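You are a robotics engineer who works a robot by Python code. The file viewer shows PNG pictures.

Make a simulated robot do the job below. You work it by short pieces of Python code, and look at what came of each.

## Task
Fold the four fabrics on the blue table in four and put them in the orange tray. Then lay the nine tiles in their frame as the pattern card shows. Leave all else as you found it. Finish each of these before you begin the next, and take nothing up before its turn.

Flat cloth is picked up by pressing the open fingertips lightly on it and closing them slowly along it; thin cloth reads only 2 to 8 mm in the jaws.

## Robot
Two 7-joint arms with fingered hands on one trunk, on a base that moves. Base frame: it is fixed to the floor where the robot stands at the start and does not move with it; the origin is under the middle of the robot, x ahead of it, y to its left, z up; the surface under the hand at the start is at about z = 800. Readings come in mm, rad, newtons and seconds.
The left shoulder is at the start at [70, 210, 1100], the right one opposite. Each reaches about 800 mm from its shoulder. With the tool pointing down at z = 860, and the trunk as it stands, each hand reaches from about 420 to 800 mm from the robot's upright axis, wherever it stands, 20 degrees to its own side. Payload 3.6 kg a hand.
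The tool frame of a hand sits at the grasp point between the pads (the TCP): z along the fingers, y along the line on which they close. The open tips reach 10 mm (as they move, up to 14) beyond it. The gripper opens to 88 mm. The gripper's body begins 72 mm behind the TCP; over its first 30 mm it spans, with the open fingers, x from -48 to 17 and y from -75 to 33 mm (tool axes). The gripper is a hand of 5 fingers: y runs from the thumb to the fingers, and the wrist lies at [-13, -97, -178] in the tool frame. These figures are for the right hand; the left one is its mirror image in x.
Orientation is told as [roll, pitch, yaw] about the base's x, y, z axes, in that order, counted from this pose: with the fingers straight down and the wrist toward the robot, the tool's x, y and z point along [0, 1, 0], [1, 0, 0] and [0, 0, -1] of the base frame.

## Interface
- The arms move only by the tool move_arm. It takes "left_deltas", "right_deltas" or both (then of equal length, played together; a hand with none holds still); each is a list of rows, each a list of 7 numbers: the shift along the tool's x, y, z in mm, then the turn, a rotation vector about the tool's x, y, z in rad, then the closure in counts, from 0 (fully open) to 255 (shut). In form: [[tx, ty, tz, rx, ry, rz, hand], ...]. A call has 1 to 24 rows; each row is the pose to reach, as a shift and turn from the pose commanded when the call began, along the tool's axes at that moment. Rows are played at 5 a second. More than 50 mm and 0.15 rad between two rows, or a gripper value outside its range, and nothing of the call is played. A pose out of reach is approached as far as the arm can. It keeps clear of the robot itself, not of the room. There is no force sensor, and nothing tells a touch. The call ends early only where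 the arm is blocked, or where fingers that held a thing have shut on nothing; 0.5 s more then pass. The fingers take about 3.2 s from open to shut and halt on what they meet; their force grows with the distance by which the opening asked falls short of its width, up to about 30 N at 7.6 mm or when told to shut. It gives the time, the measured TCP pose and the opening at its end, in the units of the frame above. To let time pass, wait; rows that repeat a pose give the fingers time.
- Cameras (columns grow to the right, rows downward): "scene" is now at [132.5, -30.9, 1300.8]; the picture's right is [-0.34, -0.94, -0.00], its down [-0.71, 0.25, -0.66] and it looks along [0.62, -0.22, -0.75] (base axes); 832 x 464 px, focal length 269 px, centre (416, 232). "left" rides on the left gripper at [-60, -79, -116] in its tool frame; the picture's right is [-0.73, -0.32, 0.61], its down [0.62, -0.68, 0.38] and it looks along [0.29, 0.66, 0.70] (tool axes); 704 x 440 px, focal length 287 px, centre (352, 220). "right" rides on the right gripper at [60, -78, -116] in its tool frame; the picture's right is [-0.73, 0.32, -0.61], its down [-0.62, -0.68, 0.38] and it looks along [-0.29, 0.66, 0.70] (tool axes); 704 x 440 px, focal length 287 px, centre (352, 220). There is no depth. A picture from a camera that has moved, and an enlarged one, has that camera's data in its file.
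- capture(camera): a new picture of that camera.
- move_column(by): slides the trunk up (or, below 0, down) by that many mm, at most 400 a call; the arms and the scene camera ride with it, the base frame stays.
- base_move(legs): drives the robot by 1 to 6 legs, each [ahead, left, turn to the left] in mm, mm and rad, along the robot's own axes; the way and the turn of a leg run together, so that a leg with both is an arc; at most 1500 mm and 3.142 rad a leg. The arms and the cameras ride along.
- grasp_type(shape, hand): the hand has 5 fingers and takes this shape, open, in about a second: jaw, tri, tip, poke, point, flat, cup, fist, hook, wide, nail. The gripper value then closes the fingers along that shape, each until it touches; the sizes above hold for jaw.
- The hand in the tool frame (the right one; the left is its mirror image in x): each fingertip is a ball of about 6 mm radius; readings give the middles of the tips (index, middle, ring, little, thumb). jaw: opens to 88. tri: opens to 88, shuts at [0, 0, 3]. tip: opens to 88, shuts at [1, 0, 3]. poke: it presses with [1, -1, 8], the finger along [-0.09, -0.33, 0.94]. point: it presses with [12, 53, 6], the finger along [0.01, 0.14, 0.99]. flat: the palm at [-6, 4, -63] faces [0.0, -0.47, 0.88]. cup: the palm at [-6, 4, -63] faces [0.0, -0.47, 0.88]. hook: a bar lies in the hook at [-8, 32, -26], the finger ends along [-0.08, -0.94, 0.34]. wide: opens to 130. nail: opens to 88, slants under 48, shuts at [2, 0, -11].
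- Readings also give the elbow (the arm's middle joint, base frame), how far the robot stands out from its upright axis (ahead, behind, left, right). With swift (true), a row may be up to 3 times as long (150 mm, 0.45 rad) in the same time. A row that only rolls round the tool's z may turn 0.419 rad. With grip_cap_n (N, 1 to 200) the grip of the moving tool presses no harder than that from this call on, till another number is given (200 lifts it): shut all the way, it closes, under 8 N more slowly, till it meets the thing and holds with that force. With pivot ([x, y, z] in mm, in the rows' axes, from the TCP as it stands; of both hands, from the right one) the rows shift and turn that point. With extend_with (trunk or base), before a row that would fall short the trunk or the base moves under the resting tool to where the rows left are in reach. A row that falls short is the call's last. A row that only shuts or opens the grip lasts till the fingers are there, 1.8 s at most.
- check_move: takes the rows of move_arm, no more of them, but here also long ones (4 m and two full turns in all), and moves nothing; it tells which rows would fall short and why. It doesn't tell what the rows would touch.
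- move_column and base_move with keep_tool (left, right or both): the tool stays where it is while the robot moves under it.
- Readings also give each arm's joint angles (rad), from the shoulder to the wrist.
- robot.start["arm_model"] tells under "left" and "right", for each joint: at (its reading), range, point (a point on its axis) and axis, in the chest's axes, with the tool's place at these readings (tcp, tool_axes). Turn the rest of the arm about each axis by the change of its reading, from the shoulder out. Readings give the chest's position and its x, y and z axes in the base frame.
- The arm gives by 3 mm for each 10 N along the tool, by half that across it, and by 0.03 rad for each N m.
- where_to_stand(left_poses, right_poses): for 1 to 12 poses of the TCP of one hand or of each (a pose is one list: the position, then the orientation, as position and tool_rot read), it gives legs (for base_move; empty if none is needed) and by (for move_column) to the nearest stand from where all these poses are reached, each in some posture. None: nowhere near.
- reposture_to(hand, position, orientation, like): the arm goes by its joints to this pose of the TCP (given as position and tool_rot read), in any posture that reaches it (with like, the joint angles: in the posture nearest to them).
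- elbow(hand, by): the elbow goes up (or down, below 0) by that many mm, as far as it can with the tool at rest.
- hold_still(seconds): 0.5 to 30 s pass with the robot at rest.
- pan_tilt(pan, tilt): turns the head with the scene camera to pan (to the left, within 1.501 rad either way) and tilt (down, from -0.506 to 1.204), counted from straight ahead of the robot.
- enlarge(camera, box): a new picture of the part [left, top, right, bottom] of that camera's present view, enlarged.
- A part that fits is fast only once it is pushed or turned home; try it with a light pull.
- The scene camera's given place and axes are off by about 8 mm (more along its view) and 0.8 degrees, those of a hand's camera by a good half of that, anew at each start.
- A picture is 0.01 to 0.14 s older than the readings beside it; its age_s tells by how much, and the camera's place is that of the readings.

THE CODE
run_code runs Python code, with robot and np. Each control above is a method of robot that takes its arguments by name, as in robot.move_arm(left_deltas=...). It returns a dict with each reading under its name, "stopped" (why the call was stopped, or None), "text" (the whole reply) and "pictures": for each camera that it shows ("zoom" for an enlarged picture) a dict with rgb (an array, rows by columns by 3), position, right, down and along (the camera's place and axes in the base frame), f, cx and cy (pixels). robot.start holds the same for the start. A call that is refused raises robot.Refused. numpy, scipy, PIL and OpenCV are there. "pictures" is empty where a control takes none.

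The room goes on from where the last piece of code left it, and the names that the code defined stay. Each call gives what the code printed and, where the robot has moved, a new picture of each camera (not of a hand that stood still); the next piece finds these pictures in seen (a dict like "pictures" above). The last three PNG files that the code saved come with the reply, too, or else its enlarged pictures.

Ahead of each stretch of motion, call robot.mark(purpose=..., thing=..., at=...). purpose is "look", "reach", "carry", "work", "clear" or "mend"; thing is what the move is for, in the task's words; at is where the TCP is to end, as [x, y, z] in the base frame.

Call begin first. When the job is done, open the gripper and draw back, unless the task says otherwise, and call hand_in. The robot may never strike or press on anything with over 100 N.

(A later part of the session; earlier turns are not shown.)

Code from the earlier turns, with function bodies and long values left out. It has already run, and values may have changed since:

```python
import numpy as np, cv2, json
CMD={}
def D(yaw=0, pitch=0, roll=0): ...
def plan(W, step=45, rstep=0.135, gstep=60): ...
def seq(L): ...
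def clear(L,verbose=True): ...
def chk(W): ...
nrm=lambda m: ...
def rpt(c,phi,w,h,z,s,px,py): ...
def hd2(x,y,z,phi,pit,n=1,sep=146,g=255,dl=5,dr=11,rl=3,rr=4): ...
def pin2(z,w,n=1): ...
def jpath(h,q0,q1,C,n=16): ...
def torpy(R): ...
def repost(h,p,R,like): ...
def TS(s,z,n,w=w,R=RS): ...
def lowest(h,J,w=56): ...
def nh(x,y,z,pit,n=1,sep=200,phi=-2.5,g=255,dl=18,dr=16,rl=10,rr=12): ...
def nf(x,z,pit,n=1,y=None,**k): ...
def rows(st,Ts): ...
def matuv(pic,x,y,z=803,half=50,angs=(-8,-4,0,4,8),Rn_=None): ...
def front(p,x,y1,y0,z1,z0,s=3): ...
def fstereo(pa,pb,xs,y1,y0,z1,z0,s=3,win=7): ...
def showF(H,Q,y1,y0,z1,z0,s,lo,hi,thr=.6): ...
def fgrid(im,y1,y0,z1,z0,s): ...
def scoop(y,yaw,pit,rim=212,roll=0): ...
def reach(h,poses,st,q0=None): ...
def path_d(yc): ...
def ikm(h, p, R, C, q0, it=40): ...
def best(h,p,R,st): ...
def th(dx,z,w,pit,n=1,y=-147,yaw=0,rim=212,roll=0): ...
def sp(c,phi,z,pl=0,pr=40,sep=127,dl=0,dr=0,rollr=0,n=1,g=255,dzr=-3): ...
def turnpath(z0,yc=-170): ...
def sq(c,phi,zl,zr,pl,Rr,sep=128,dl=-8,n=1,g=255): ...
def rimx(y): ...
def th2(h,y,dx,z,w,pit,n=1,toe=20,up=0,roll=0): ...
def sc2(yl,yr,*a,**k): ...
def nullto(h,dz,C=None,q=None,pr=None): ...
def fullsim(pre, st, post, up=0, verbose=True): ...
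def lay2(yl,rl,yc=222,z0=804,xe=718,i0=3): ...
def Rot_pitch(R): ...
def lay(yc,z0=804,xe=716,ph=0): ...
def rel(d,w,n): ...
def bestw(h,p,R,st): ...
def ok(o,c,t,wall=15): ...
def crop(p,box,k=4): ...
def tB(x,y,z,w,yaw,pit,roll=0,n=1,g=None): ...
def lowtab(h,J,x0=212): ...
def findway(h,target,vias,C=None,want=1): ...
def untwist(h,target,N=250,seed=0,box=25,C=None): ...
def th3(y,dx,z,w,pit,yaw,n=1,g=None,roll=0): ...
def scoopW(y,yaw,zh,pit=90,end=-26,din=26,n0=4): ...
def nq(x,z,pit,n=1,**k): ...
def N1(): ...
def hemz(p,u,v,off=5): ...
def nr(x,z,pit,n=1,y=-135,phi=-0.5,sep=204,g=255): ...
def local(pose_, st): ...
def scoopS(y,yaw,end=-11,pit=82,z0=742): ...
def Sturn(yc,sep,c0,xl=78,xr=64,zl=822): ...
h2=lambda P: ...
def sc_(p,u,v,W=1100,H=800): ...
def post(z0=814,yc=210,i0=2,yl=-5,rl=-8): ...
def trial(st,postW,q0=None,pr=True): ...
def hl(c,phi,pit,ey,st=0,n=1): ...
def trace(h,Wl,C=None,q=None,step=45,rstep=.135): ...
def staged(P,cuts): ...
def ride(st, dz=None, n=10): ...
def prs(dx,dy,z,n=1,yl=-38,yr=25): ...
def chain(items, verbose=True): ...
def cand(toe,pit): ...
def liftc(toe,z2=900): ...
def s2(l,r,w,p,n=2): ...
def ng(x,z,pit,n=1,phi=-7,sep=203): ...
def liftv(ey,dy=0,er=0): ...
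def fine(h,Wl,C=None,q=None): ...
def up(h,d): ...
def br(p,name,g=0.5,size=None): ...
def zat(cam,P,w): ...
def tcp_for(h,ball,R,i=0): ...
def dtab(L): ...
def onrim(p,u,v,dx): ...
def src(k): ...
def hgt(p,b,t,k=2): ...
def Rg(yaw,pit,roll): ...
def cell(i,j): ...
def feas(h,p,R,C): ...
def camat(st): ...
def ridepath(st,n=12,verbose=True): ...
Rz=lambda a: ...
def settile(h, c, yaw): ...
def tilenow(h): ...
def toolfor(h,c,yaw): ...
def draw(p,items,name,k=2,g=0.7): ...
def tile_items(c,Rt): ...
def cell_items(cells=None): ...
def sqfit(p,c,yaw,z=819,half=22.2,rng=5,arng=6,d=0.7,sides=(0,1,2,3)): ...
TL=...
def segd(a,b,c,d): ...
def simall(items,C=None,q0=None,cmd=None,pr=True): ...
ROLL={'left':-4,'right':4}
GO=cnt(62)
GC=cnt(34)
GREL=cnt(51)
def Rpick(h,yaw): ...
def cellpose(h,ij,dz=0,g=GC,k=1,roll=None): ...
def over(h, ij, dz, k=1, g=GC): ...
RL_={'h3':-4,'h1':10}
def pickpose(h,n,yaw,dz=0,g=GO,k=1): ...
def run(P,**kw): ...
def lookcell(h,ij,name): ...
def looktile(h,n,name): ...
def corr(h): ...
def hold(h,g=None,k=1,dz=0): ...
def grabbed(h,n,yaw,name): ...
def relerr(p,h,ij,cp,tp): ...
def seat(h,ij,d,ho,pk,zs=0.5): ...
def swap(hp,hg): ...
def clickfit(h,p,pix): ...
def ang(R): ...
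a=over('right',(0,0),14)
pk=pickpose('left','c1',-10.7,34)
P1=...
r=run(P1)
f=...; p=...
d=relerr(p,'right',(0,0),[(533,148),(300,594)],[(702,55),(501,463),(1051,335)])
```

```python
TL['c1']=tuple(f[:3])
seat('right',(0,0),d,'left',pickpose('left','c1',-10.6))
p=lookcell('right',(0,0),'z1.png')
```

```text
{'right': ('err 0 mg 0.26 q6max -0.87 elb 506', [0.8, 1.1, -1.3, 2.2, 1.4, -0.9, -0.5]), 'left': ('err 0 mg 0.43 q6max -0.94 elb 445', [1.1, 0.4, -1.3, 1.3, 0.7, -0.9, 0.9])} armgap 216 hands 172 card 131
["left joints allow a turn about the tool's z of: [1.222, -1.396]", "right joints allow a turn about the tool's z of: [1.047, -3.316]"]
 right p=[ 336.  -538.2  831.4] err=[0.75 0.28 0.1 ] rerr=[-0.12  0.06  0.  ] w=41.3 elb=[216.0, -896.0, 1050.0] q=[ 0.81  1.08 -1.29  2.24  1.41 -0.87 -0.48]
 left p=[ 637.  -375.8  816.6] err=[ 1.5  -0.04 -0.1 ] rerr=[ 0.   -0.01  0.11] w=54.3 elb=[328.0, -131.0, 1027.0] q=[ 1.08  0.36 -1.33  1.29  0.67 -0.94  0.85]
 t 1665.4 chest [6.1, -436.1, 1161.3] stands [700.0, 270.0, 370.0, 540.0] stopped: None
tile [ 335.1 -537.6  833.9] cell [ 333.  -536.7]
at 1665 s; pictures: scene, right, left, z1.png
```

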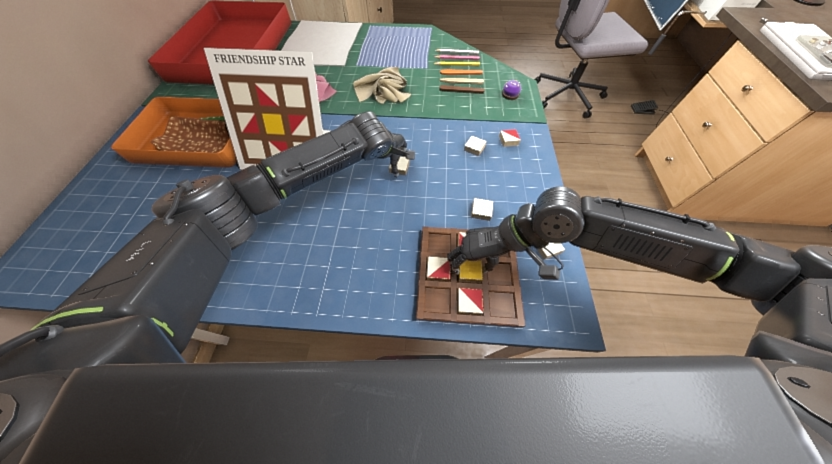

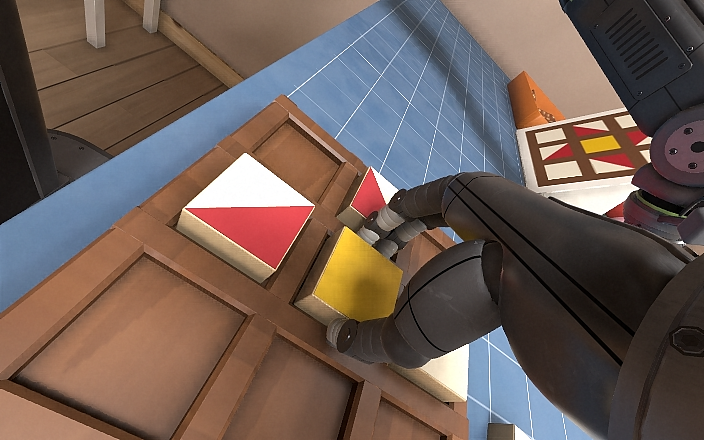

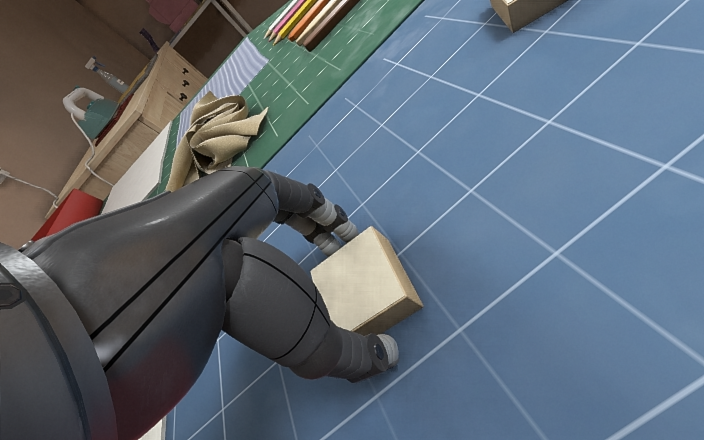

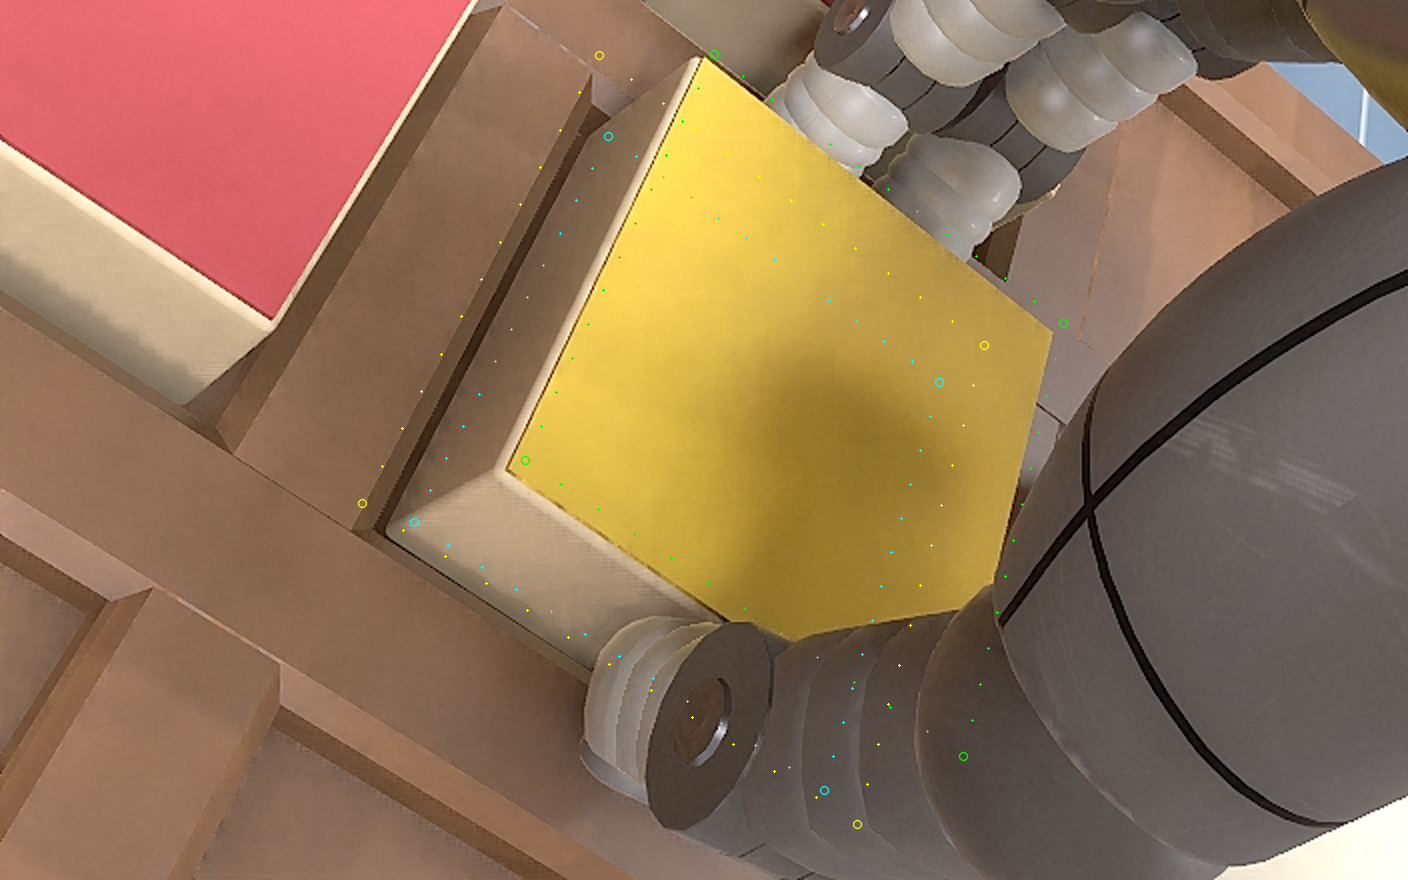

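```python
swap('right','left')
pL=grabbed('left','c1',-10.6,'z1.png')
```

```text
{'left': ('err 0 mg 0.47 q6max -0.94 elb 444', [1.1, 0.4, -1.3, 1.3, 0.7, -0.9, 0.9]), 'right': ('err 0 mg 0.23 q6max -0.87 elb 506', [0.9, 1.1, -1.3, 2.3, 1.5, -0.9, -0.4])} armgap 207 hands 166 card 131
["left joints allow a turn about the tool's z of: [1.222, -1.396]", "right joints allow a turn about the tool's z of: [0.698, -3.316]"]
 left p=[ 637.  -375.7  816.5] err=[ 1.5   0.06 -0.2 ] rerr=[ 0.   -0.01  0.11] w=41.1 elb=[328.0, -131.0, 1027.0] q=[ 1.08  0.36 -1.33  1.29  0.67 -0.94  0.85]
 right p=[ 335.6 -538.   859.6] err=[0.35 0.48 0.3 ] rerr=[-0.01  0.06  0.07] w=51.4 elb=[218.0, -900.0, 1060.0] q=[ 0.85  1.1  -1.25  2.29  1.45 -0.92 -0.44]
 t 1667.8 chest [6.2, -436.0, 1161.3] stands [690.0, 270.0, 370.0, 540.0] stopped: None
c1 w 41.1 [ 636.64 -375.99  -10.98    0.58] in hand [-0.5 -0.2 -2.5] yaw -11.0
at 1668 s; pictures: scene, right, left, z1.png
```

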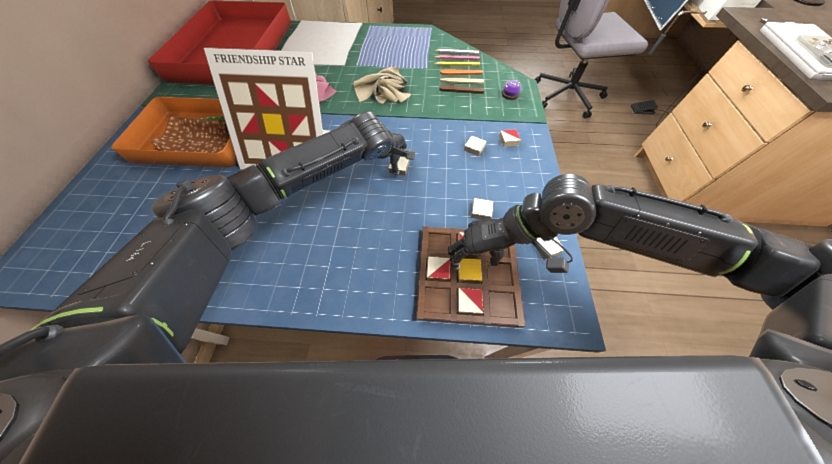

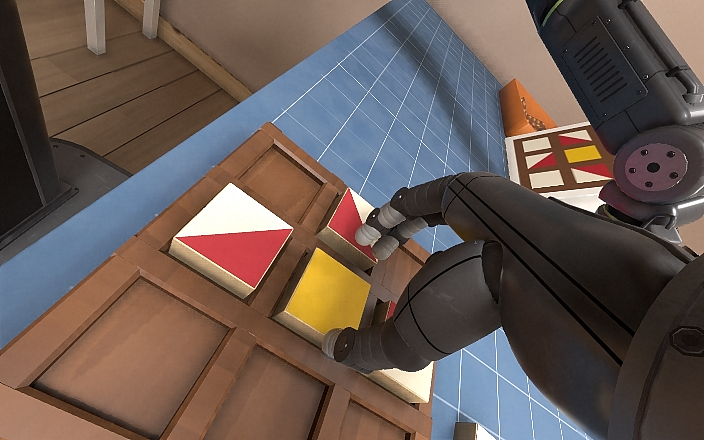

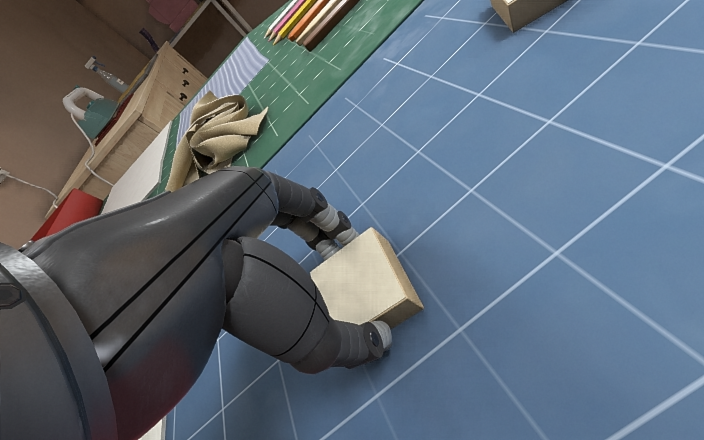

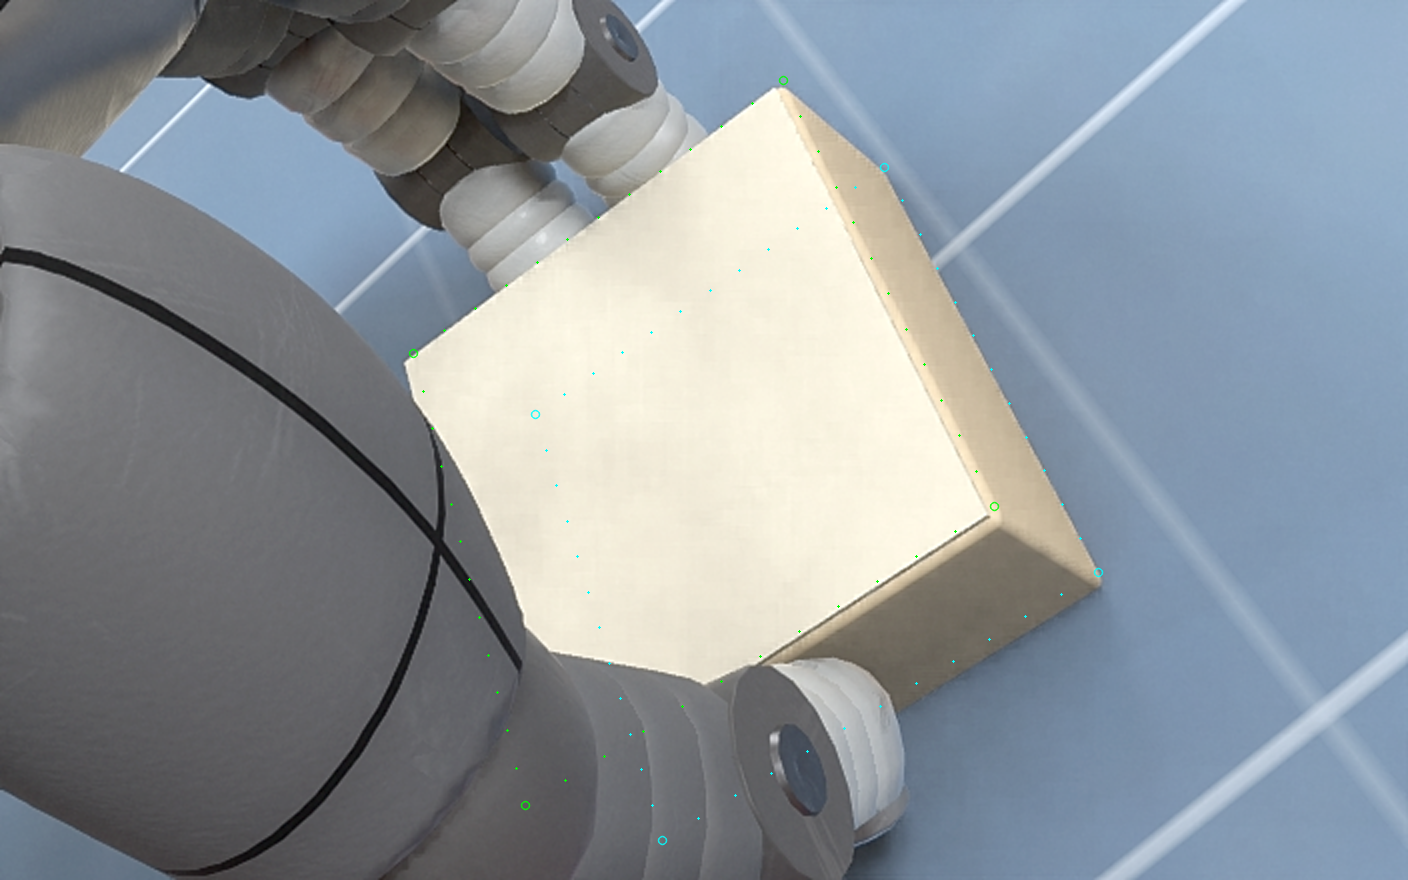

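```python
clickfit('left',pL,[(778,88),(990,516),(405,362)])
a=over('left',(1,1),14);pk=pickpose('right','h2',8.0,34);print(a[0],pk[0])
P1=[{'left':([633,-375,846],D(-14,2,-4),GC),'right':([352,-562,882],D(80,2,4),GO)},
    {'left':([575,-378,880],D(-36,2,-4),GC),'right':([470,-645,888],D(55,2,4),GO)},
    {'left':([490,-410,882],D(-64,2,-4),GC),'right':([620,-690,885],D(28,2,4),GO)},
    {'left':(a[0]+[18,16,24],D(-87,2,-4),GC),'right':([732,-690,864],D(11,2,4),GO)},
    {'left':a[:3]+(3,),'right':pk[:3]+(3,)}]
robot.mark(purpose='carry',thing='cream tile',at=list(a[0]))
r=run(P1)
if r is not None:
    p=lookcell('left',(1,1),'z1.png');f=looktile('right','h2','z2.png')
```

```text
centre [ 636.4 -375.1] was [ 636.6 -376.   819. ] yaw -10.8 res [[0.1, 0.1], [0.1, 0.1], [-0.2, -0.3]]
[ 399.62 -476.65  844.8 ] [np.float64(749.0438710138008), np.float64(-688.0152457368603), 850.3]
{'left': ('err 0 mg 0.44 q6max -0.91 elb 449', [1.1, 0.5, -1.5, 1.8, 1.5, -1.0, -0.4]), 'right': ('err 0 mg 0.22 q6max -0.76 elb 463', [1.2, 0.4, -1.1, 0.5, 1.3, -0.8, -0.1])} armgap 214 hands 160 card 132
["left joints allow a turn about the tool's z of: [1.745, -3.142]", "right joints allow a turn about the tool's z of: [0.873, 0.0]"]
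 left p=[ 400.7 -476.1  844.4] err=[ 1.08  0.55 -0.4 ] rerr=[-0.1   0.11  0.16] w=40.0 elb=[317.0, -103.0, 1030.0] q=[ 1.08  0.47 -1.44  1.8   1.45 -0.96 -0.43]
 right p=[ 749.5 -687.9  850.8] err=[0.46 0.12 0.5 ] rerr=[ 0.22 -0.22 -0.01] w=63.2 elb=[359.0, -738.1, 1073.0] q=[ 1.22  0.43 -1.14  0.58  1.25 -0.77 -0.02]
 t 1672.2 chest [6.9, -436.0, 1161.5] stands [800.0, 270.0, 380.0, 390.0] stopped: None
tile [ 401.2 -475.4  846.9] cell [ 400.1 -476. ]
h2 [ 749. -688.    8.] -> [ 749.29 -687.01    7.79    0.74]
at 1672 s; pictures: scene, right, left, z1.png, z2.png
```

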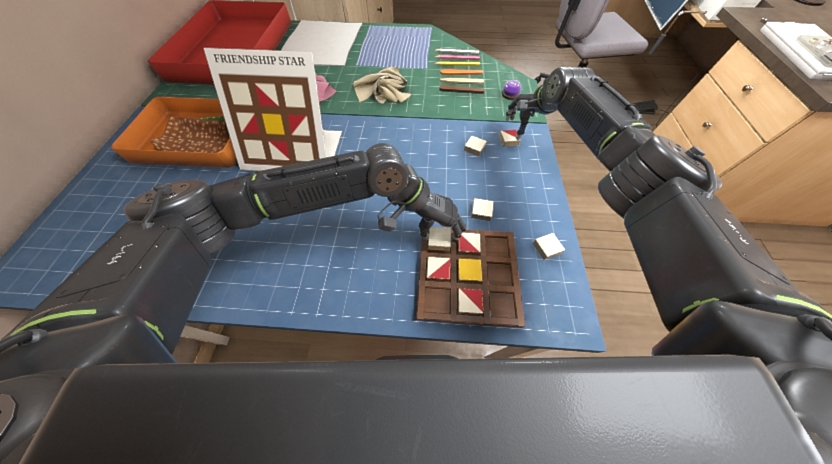

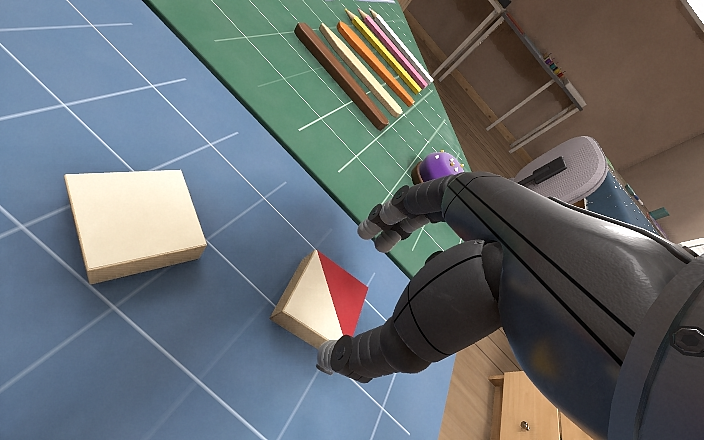

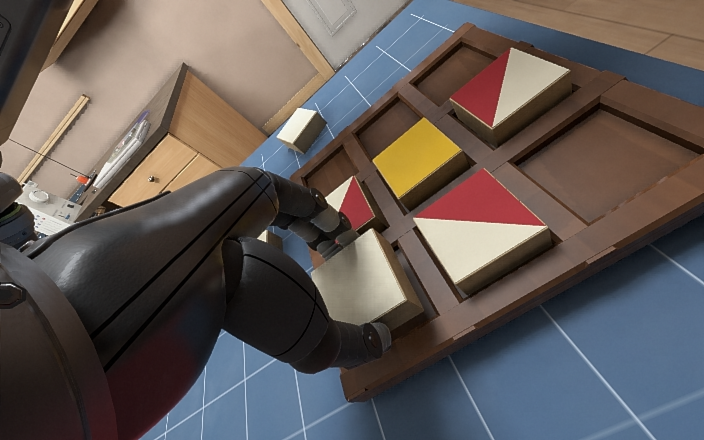

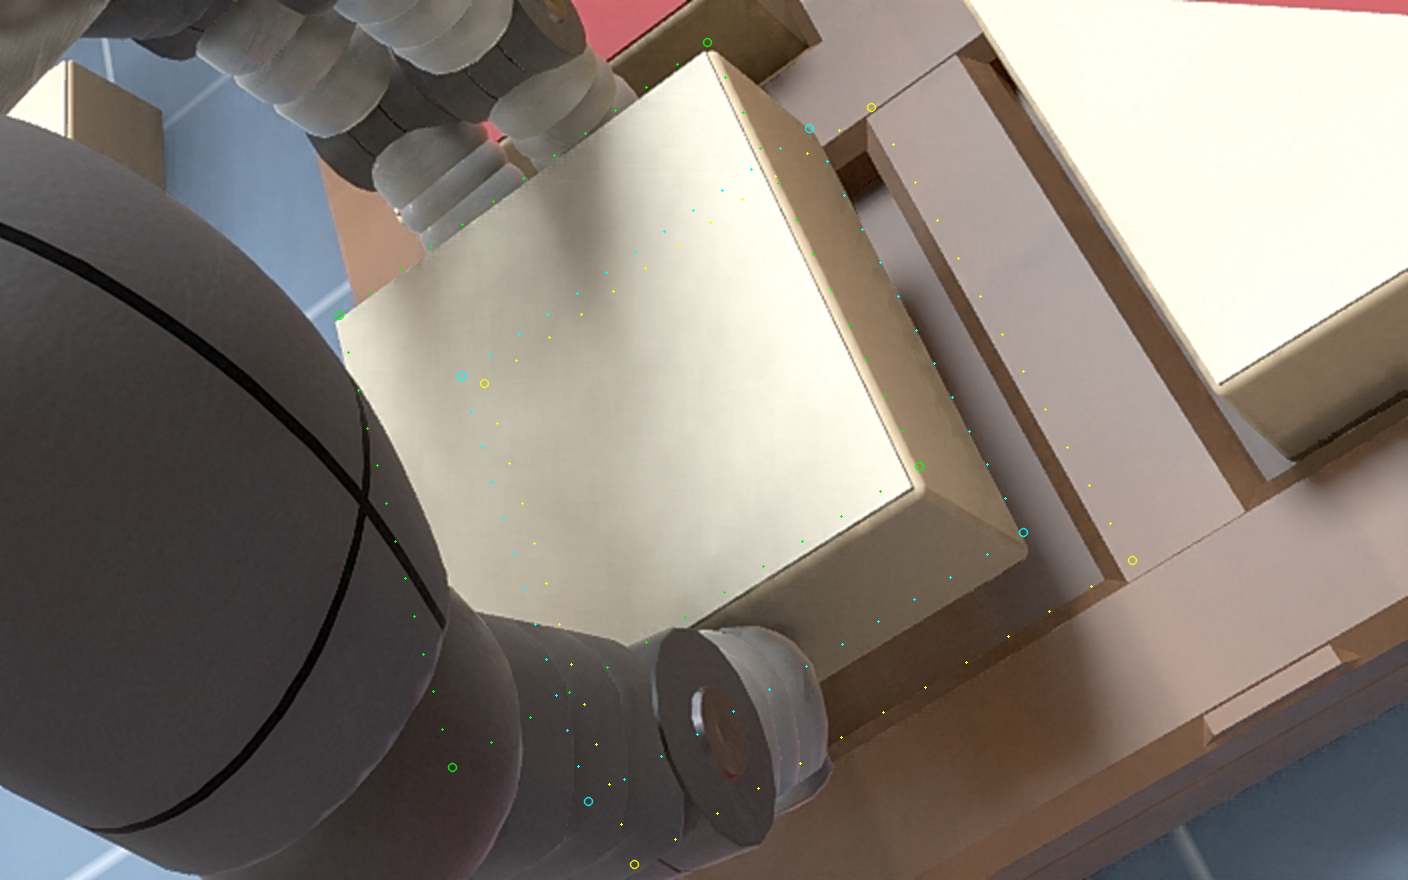

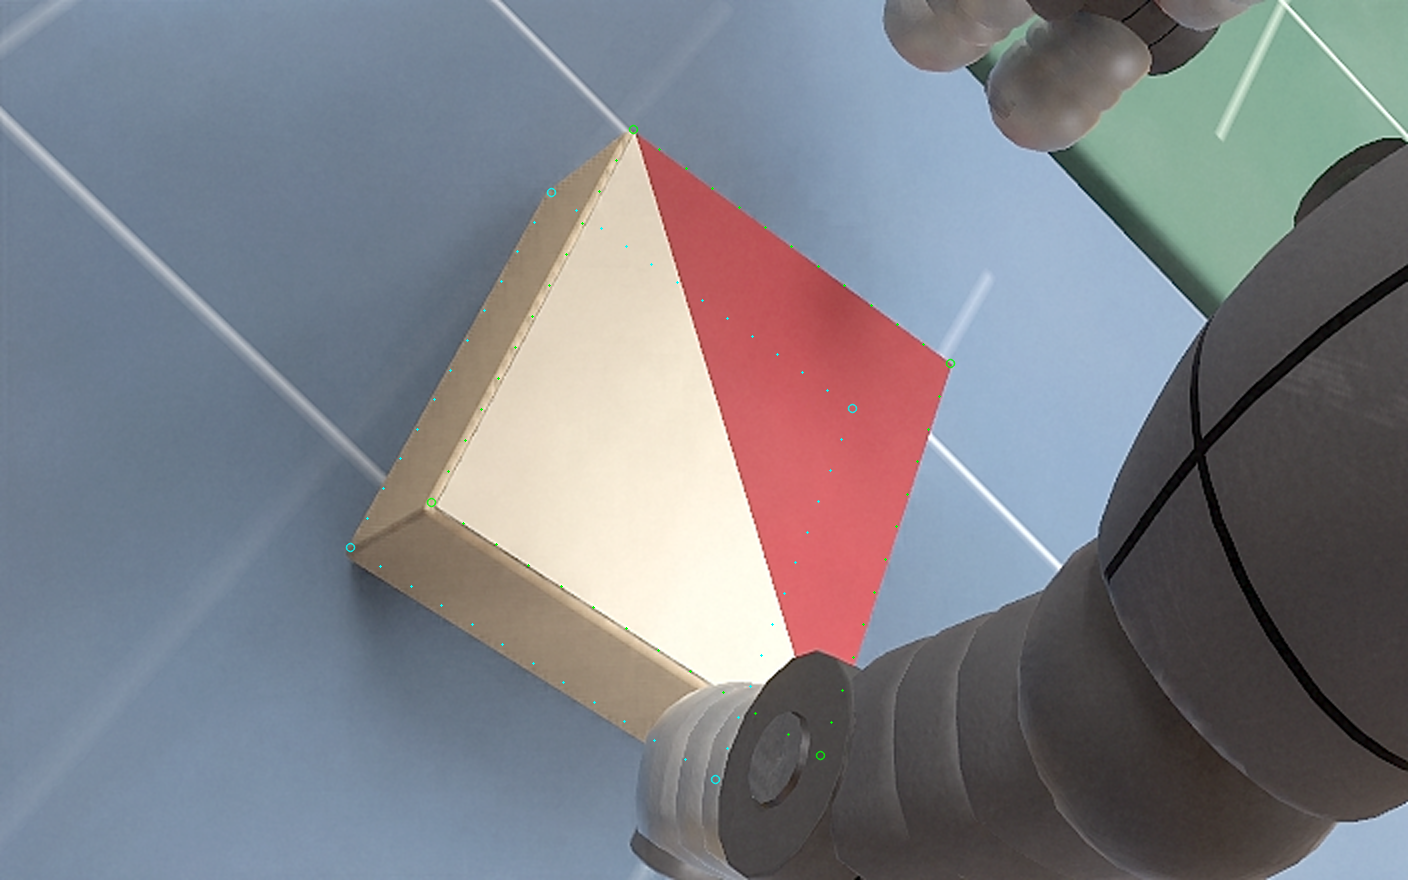

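```python
d=relerr(p,'left',(1,1),[(867,118),(1127,582)],[(708,52),(914,488),(335,322)]);print(d)
TL['h2']=tuple(f[:3])
if np.linalg.norm(d)<3.5:
    r=seat('left',(1,1),d,'right',pickpose('right','h2',7.8))
    if r is not None: p=lookcell('left',(1,1),'z1.png')
```

```text
cell off [[1.0, 0.8], [1.3, 1.2]] tile off [[0.4, 1.0], [1.1, 1.1], [0.7, 0.4]]
[0.42 0.14 0.  ]
{'left': ('err 0 mg 0.46 q6max -0.94 elb 454', [1.1, 0.5, -1.5, 1.8, 1.4, -0.9, -0.4]), 'right': ('err 0 mg 0.27 q6max -0.69 elb 448', [1.2, 0.3, -1.1, 0.3, 1.3, -0.7, -0.2])} armgap 199 hands 237 card 263
["left joints allow a turn about the tool's z of: [1.745, -1.222]", "right joints allow a turn about the tool's z of: [0.0, 0.0]"]
 left p=[ 400.5 -476.3  831. ] err=[ 1.55  0.77 -0.3 ] rerr=[-0.1   0.11  0.16] w=40.4 elb=[317.0, -104.0, 1028.0] q=[ 1.08  0.46 -1.48  1.78  1.45 -0.93 -0.44]
 right p=[ 749.3 -686.8  816.1] err=[0.47 0.32 0.3 ] rerr=[ 0.24 -0.21 -0.21] w=56.8 elb=[364.0, -710.0, 1064.0] q=[ 1.2   0.34 -1.09  0.38  1.3  -0.7  -0.17]
 t 1674.4 chest [6.9, -435.9, 1160.5] stands [800.0, 270.0, 380.0, 370.0] stopped: None
tile [ 401.  -475.6  833.5] cell [ 400.1 -476. ]
at 1674 s; pictures: scene, right, left, z1.png
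```

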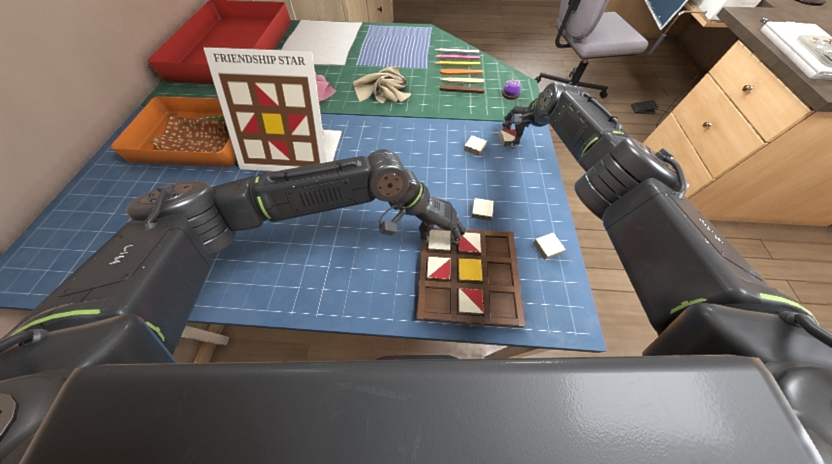

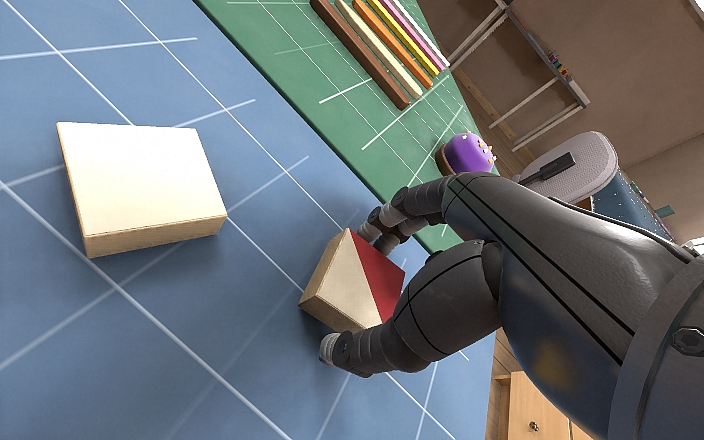

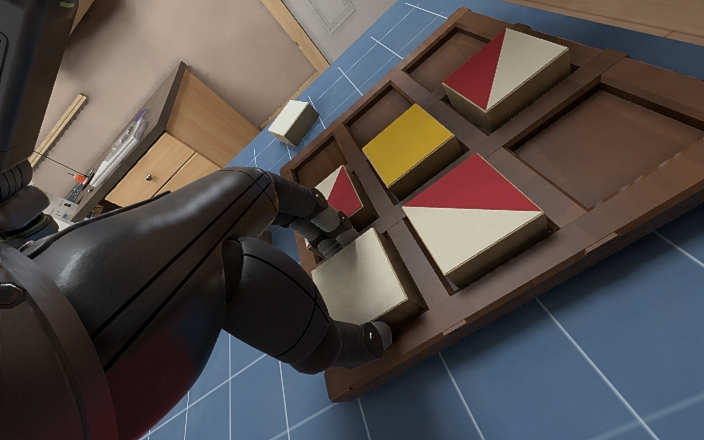

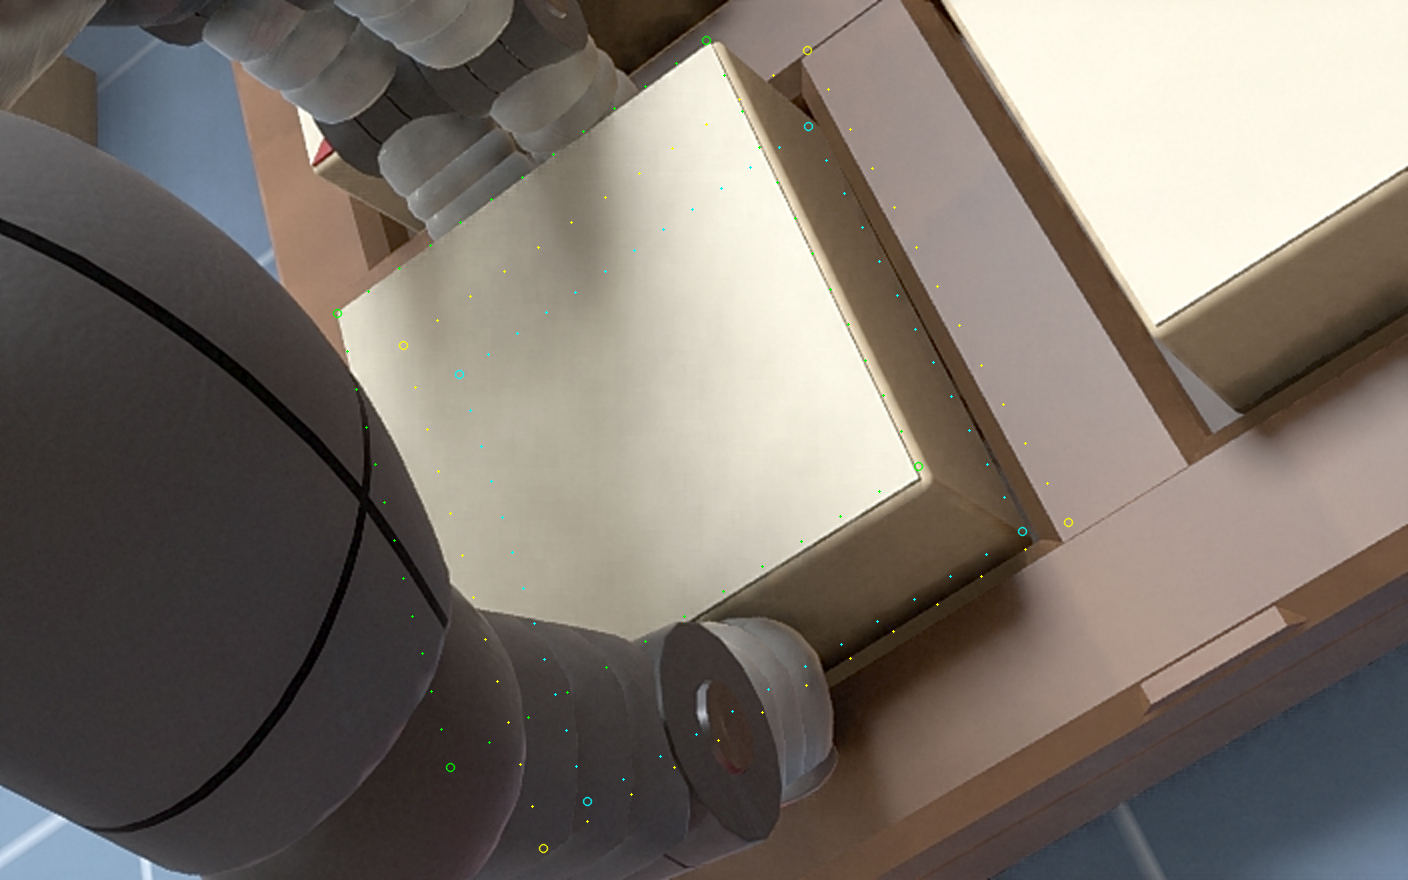

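```python
swap('left','right')
pR=grabbed('right','h2',7.8,'z1.png')
```

```text
{'left': ('err 0 mg 0.45 q6max -0.93 elb 456', [1.1, 0.5, -1.5, 1.8, 1.5, -1.0, -0.4]), 'right': ('err 0 mg 0.29 q6max -0.69 elb 449', [1.2, 0.3, -1.1, 0.3, 1.3, -0.7, -0.2])} armgap 185 hands 232 card 263
["left joints allow a turn about the tool's z of: [1.745, -3.142]", "right joints allow a turn about the tool's z of: [0.0, 0.0]"]
 left p=[ 399.9 -475.6  859.3] err=[0.95 1.47 0.  ] rerr=[-0.1   0.11  0.16] w=51.4 elb=[321.0, -100.0, 1040.0] q=[ 1.12  0.47 -1.45  1.83  1.47 -0.97 -0.4 ]
 right p=[ 749.3 -686.7  816.3] err=[0.47 0.42 0.5 ] rerr=[ 0.24 -0.21 -0.26] w=41.1 elb=[364.0, -710.0, 1064.0] q=[ 1.2   0.34 -1.09  0.38  1.3  -0.7  -0.17]
 t 1677.0 chest [7.0, -435.8, 1160.5] stands [790.0, 270.0, 380.0, 370.0] stopped: None
h2 w 41.1 [ 748.67 -686.37    7.61    0.71] in hand [ 0.6 -0.5 -2.7] yaw 7.6
at 1677 s; pictures: scene, right, left, z1.png
```

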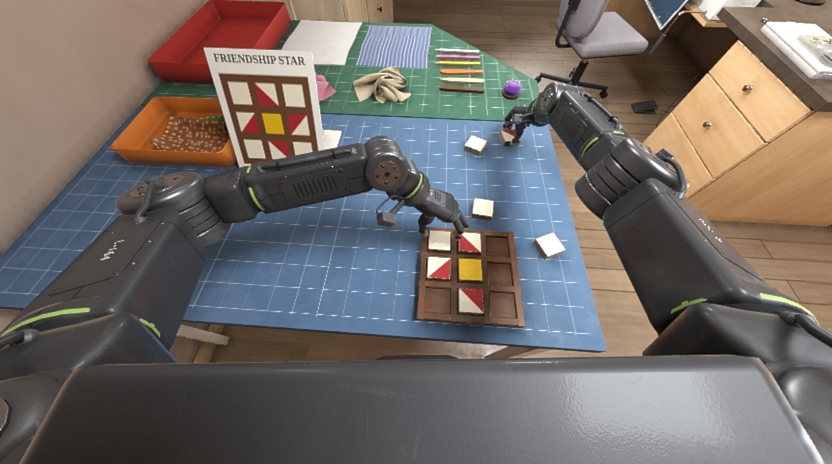

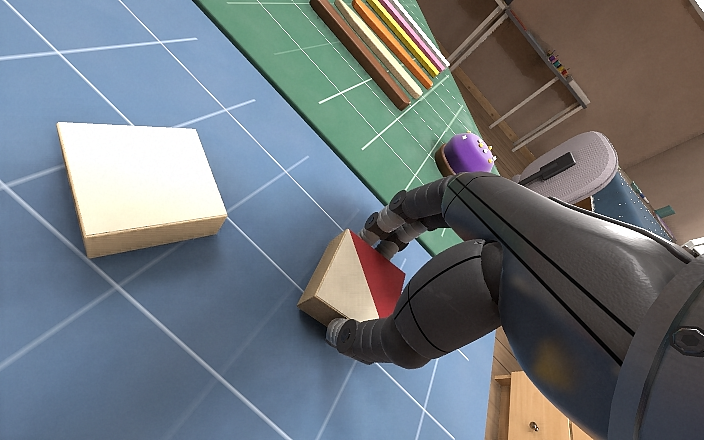

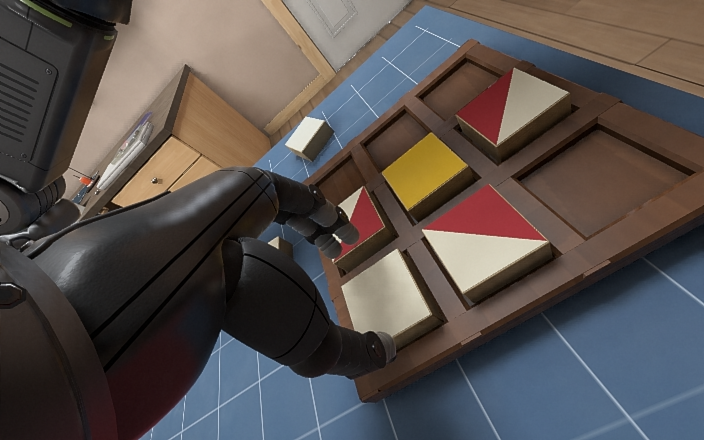

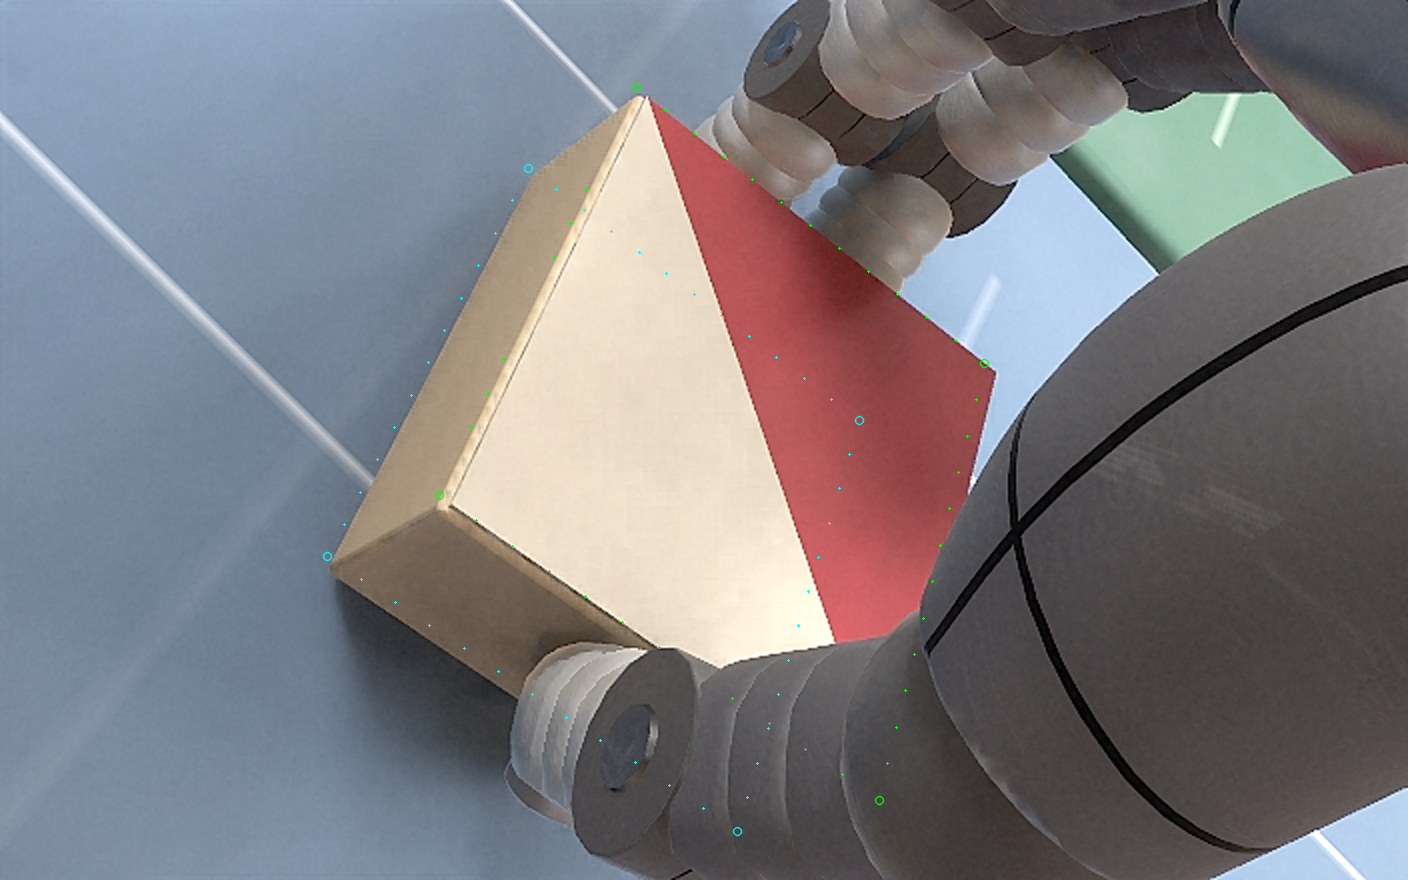

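```python
clickfit('right',pR,[(647,97),(450,506),(996,373)])
a=over('right',(0,-1),14);pk=pickpose('left','c3',-100.7,34);print(a[0],pk[0])
P1=[{'left':([403,-477,874],D(-93,2,-4),GO),'right':([743,-688,846],D(10,2,4),GC)},
    {'left':([425,-485,882],D(-95,2,-4),GO),'right':([630,-712,882],D(32,2,4),GC)},
    {'left':([458,-515,882],D(-97,2,-4),GO),'right':([465,-700,885],D(60,2,4),GC)},
    {'left':([490,-570,866],D(-100,2,-4),GO),'right':(a[0]+[18,-18,24],D(82,2,4),GC)},
    {'left':pk[:3]+(3,),'right':a[:3]+(3,)}]
g_,_,_=simall(P1);print(g_,chk(seq(P1)))
```

```text
centre [ 748.7 -687.8] was [ 748.7 -686.4  819. ] yaw 7.4 res [[0.0, -0.0], [0.1, -0.1], [-0.2, 0.1]]
[ 328.87 -599.82  844.6 ] [np.float64(497.6092218029174), np.float64(-583.1716663381967), 850.3]
{'left': ('err 0 mg 0.30 q6max -0.98 elb 386', [1.2, -0.1, -1.4, 0.9, 1.7, -1.1, -0.9]), 'right': ('err 0 mg 0.26 q6max -0.73 elb 459', [0.7, 1.3, -1.1, 2.3, 1.6, -0.9, -0.7])} armgap 138 hands 32 card 262
True every row is in reach
at 1677 s; pictures: scene
```

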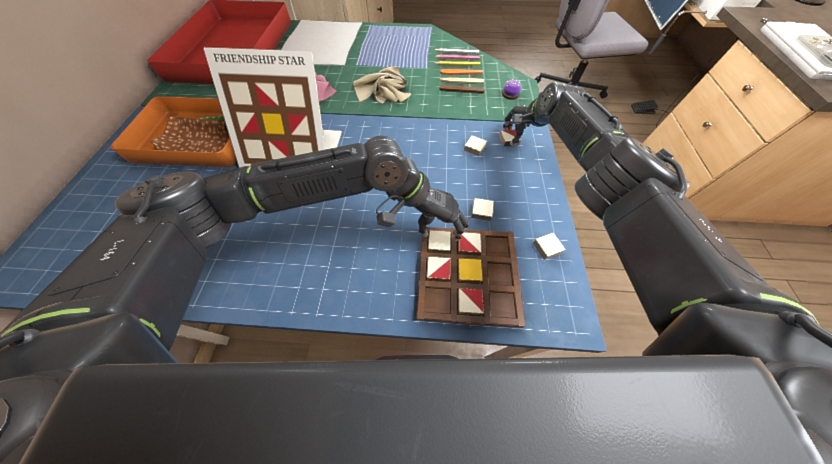

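```python
P1=[{'left':([401,-476,868],D(-93,2,-4),GO),'right':([743,-688,846],D(10,2,4),GC)},
    {'left':([420,-474,880],D(-94,2,-4),GO),'right':([630,-712,882],D(32,2,4),GC)},
    {'left':([455,-485,882],D(-96,2,-4),GO),'right':([455,-700,885],D(60,2,4),GC)},
    {'left':([494,-555,870],D(-100,2,-4),GO),'right':(a[0]+[15,-20,24],D(82,2,4),GC)},
    {'left':pk[:3]+(3,),'right':a[:3]+(3,)}]
L=plan(seq(P1),step=25,rstep=.08);gp=clear(L,False)['hands'];print(gp)
if gp>35:
    robot.mark(purpose='carry',thing='red-and-cream tile',at=list(a[0]))
    r=run(P1)
    if r is not None:
        p=lookcell('right',(0,-1),'z1.png');f=looktile('left','c3','z2.png')
else:
    print([clear({h:L[h][i:i+1] for h in L},False)['hands'] for i in range(len(L['left']))])
```

```text
53
{'left': ('err 0 mg 0.29 q6max -0.98 elb 387', [1.2, -0.1, -1.4, 0.9, 1.7, -1.1, -0.9]), 'right': ('err 0 mg 0.25 q6max -0.73 elb 459', [0.7, 1.3, -1.1, 2.3, 1.6, -0.9, -0.7])} armgap 138 hands 53 card 245
["left joints allow a turn about the tool's z of: [0.349, -2.269]", "right joints allow a turn about the tool's z of: [0.698, -3.491]"]
 left p=[ 497.9 -583.3  850.5] err=[ 0.29 -0.13  0.2 ] rerr=[ 0.01 -0.19  0.2 ] w=61.8 elb=[353.0, -263.0, 1057.0] q=[ 1.2  -0.07 -1.41  0.95  1.75 -1.1  -0.94]
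 right p=[ 327.2 -599.4  845.9] err=[-1.67  0.42  1.3 ] rerr=[ 0.06 -0.05 -0.08] w=40.6 elb=[171.0, -927.0, 1086.0] q=[ 0.73  1.29 -1.18  2.27  1.61 -0.87 -0.72]
 t 1680.6 chest [6.0, -437.2, 1161.7] stands [600.0, 270.0, 270.0, 570.0] stopped: None
tile [ 328.1 -600.2  848.6] cell [ 329.8 -600.6]
c3 [ 497.6 -583.2  -10.7] -> [ 498.72 -583.35  -10.64    0.63]
at 1681 s; pictures: scene, right, left, z1.png, z2.png
```

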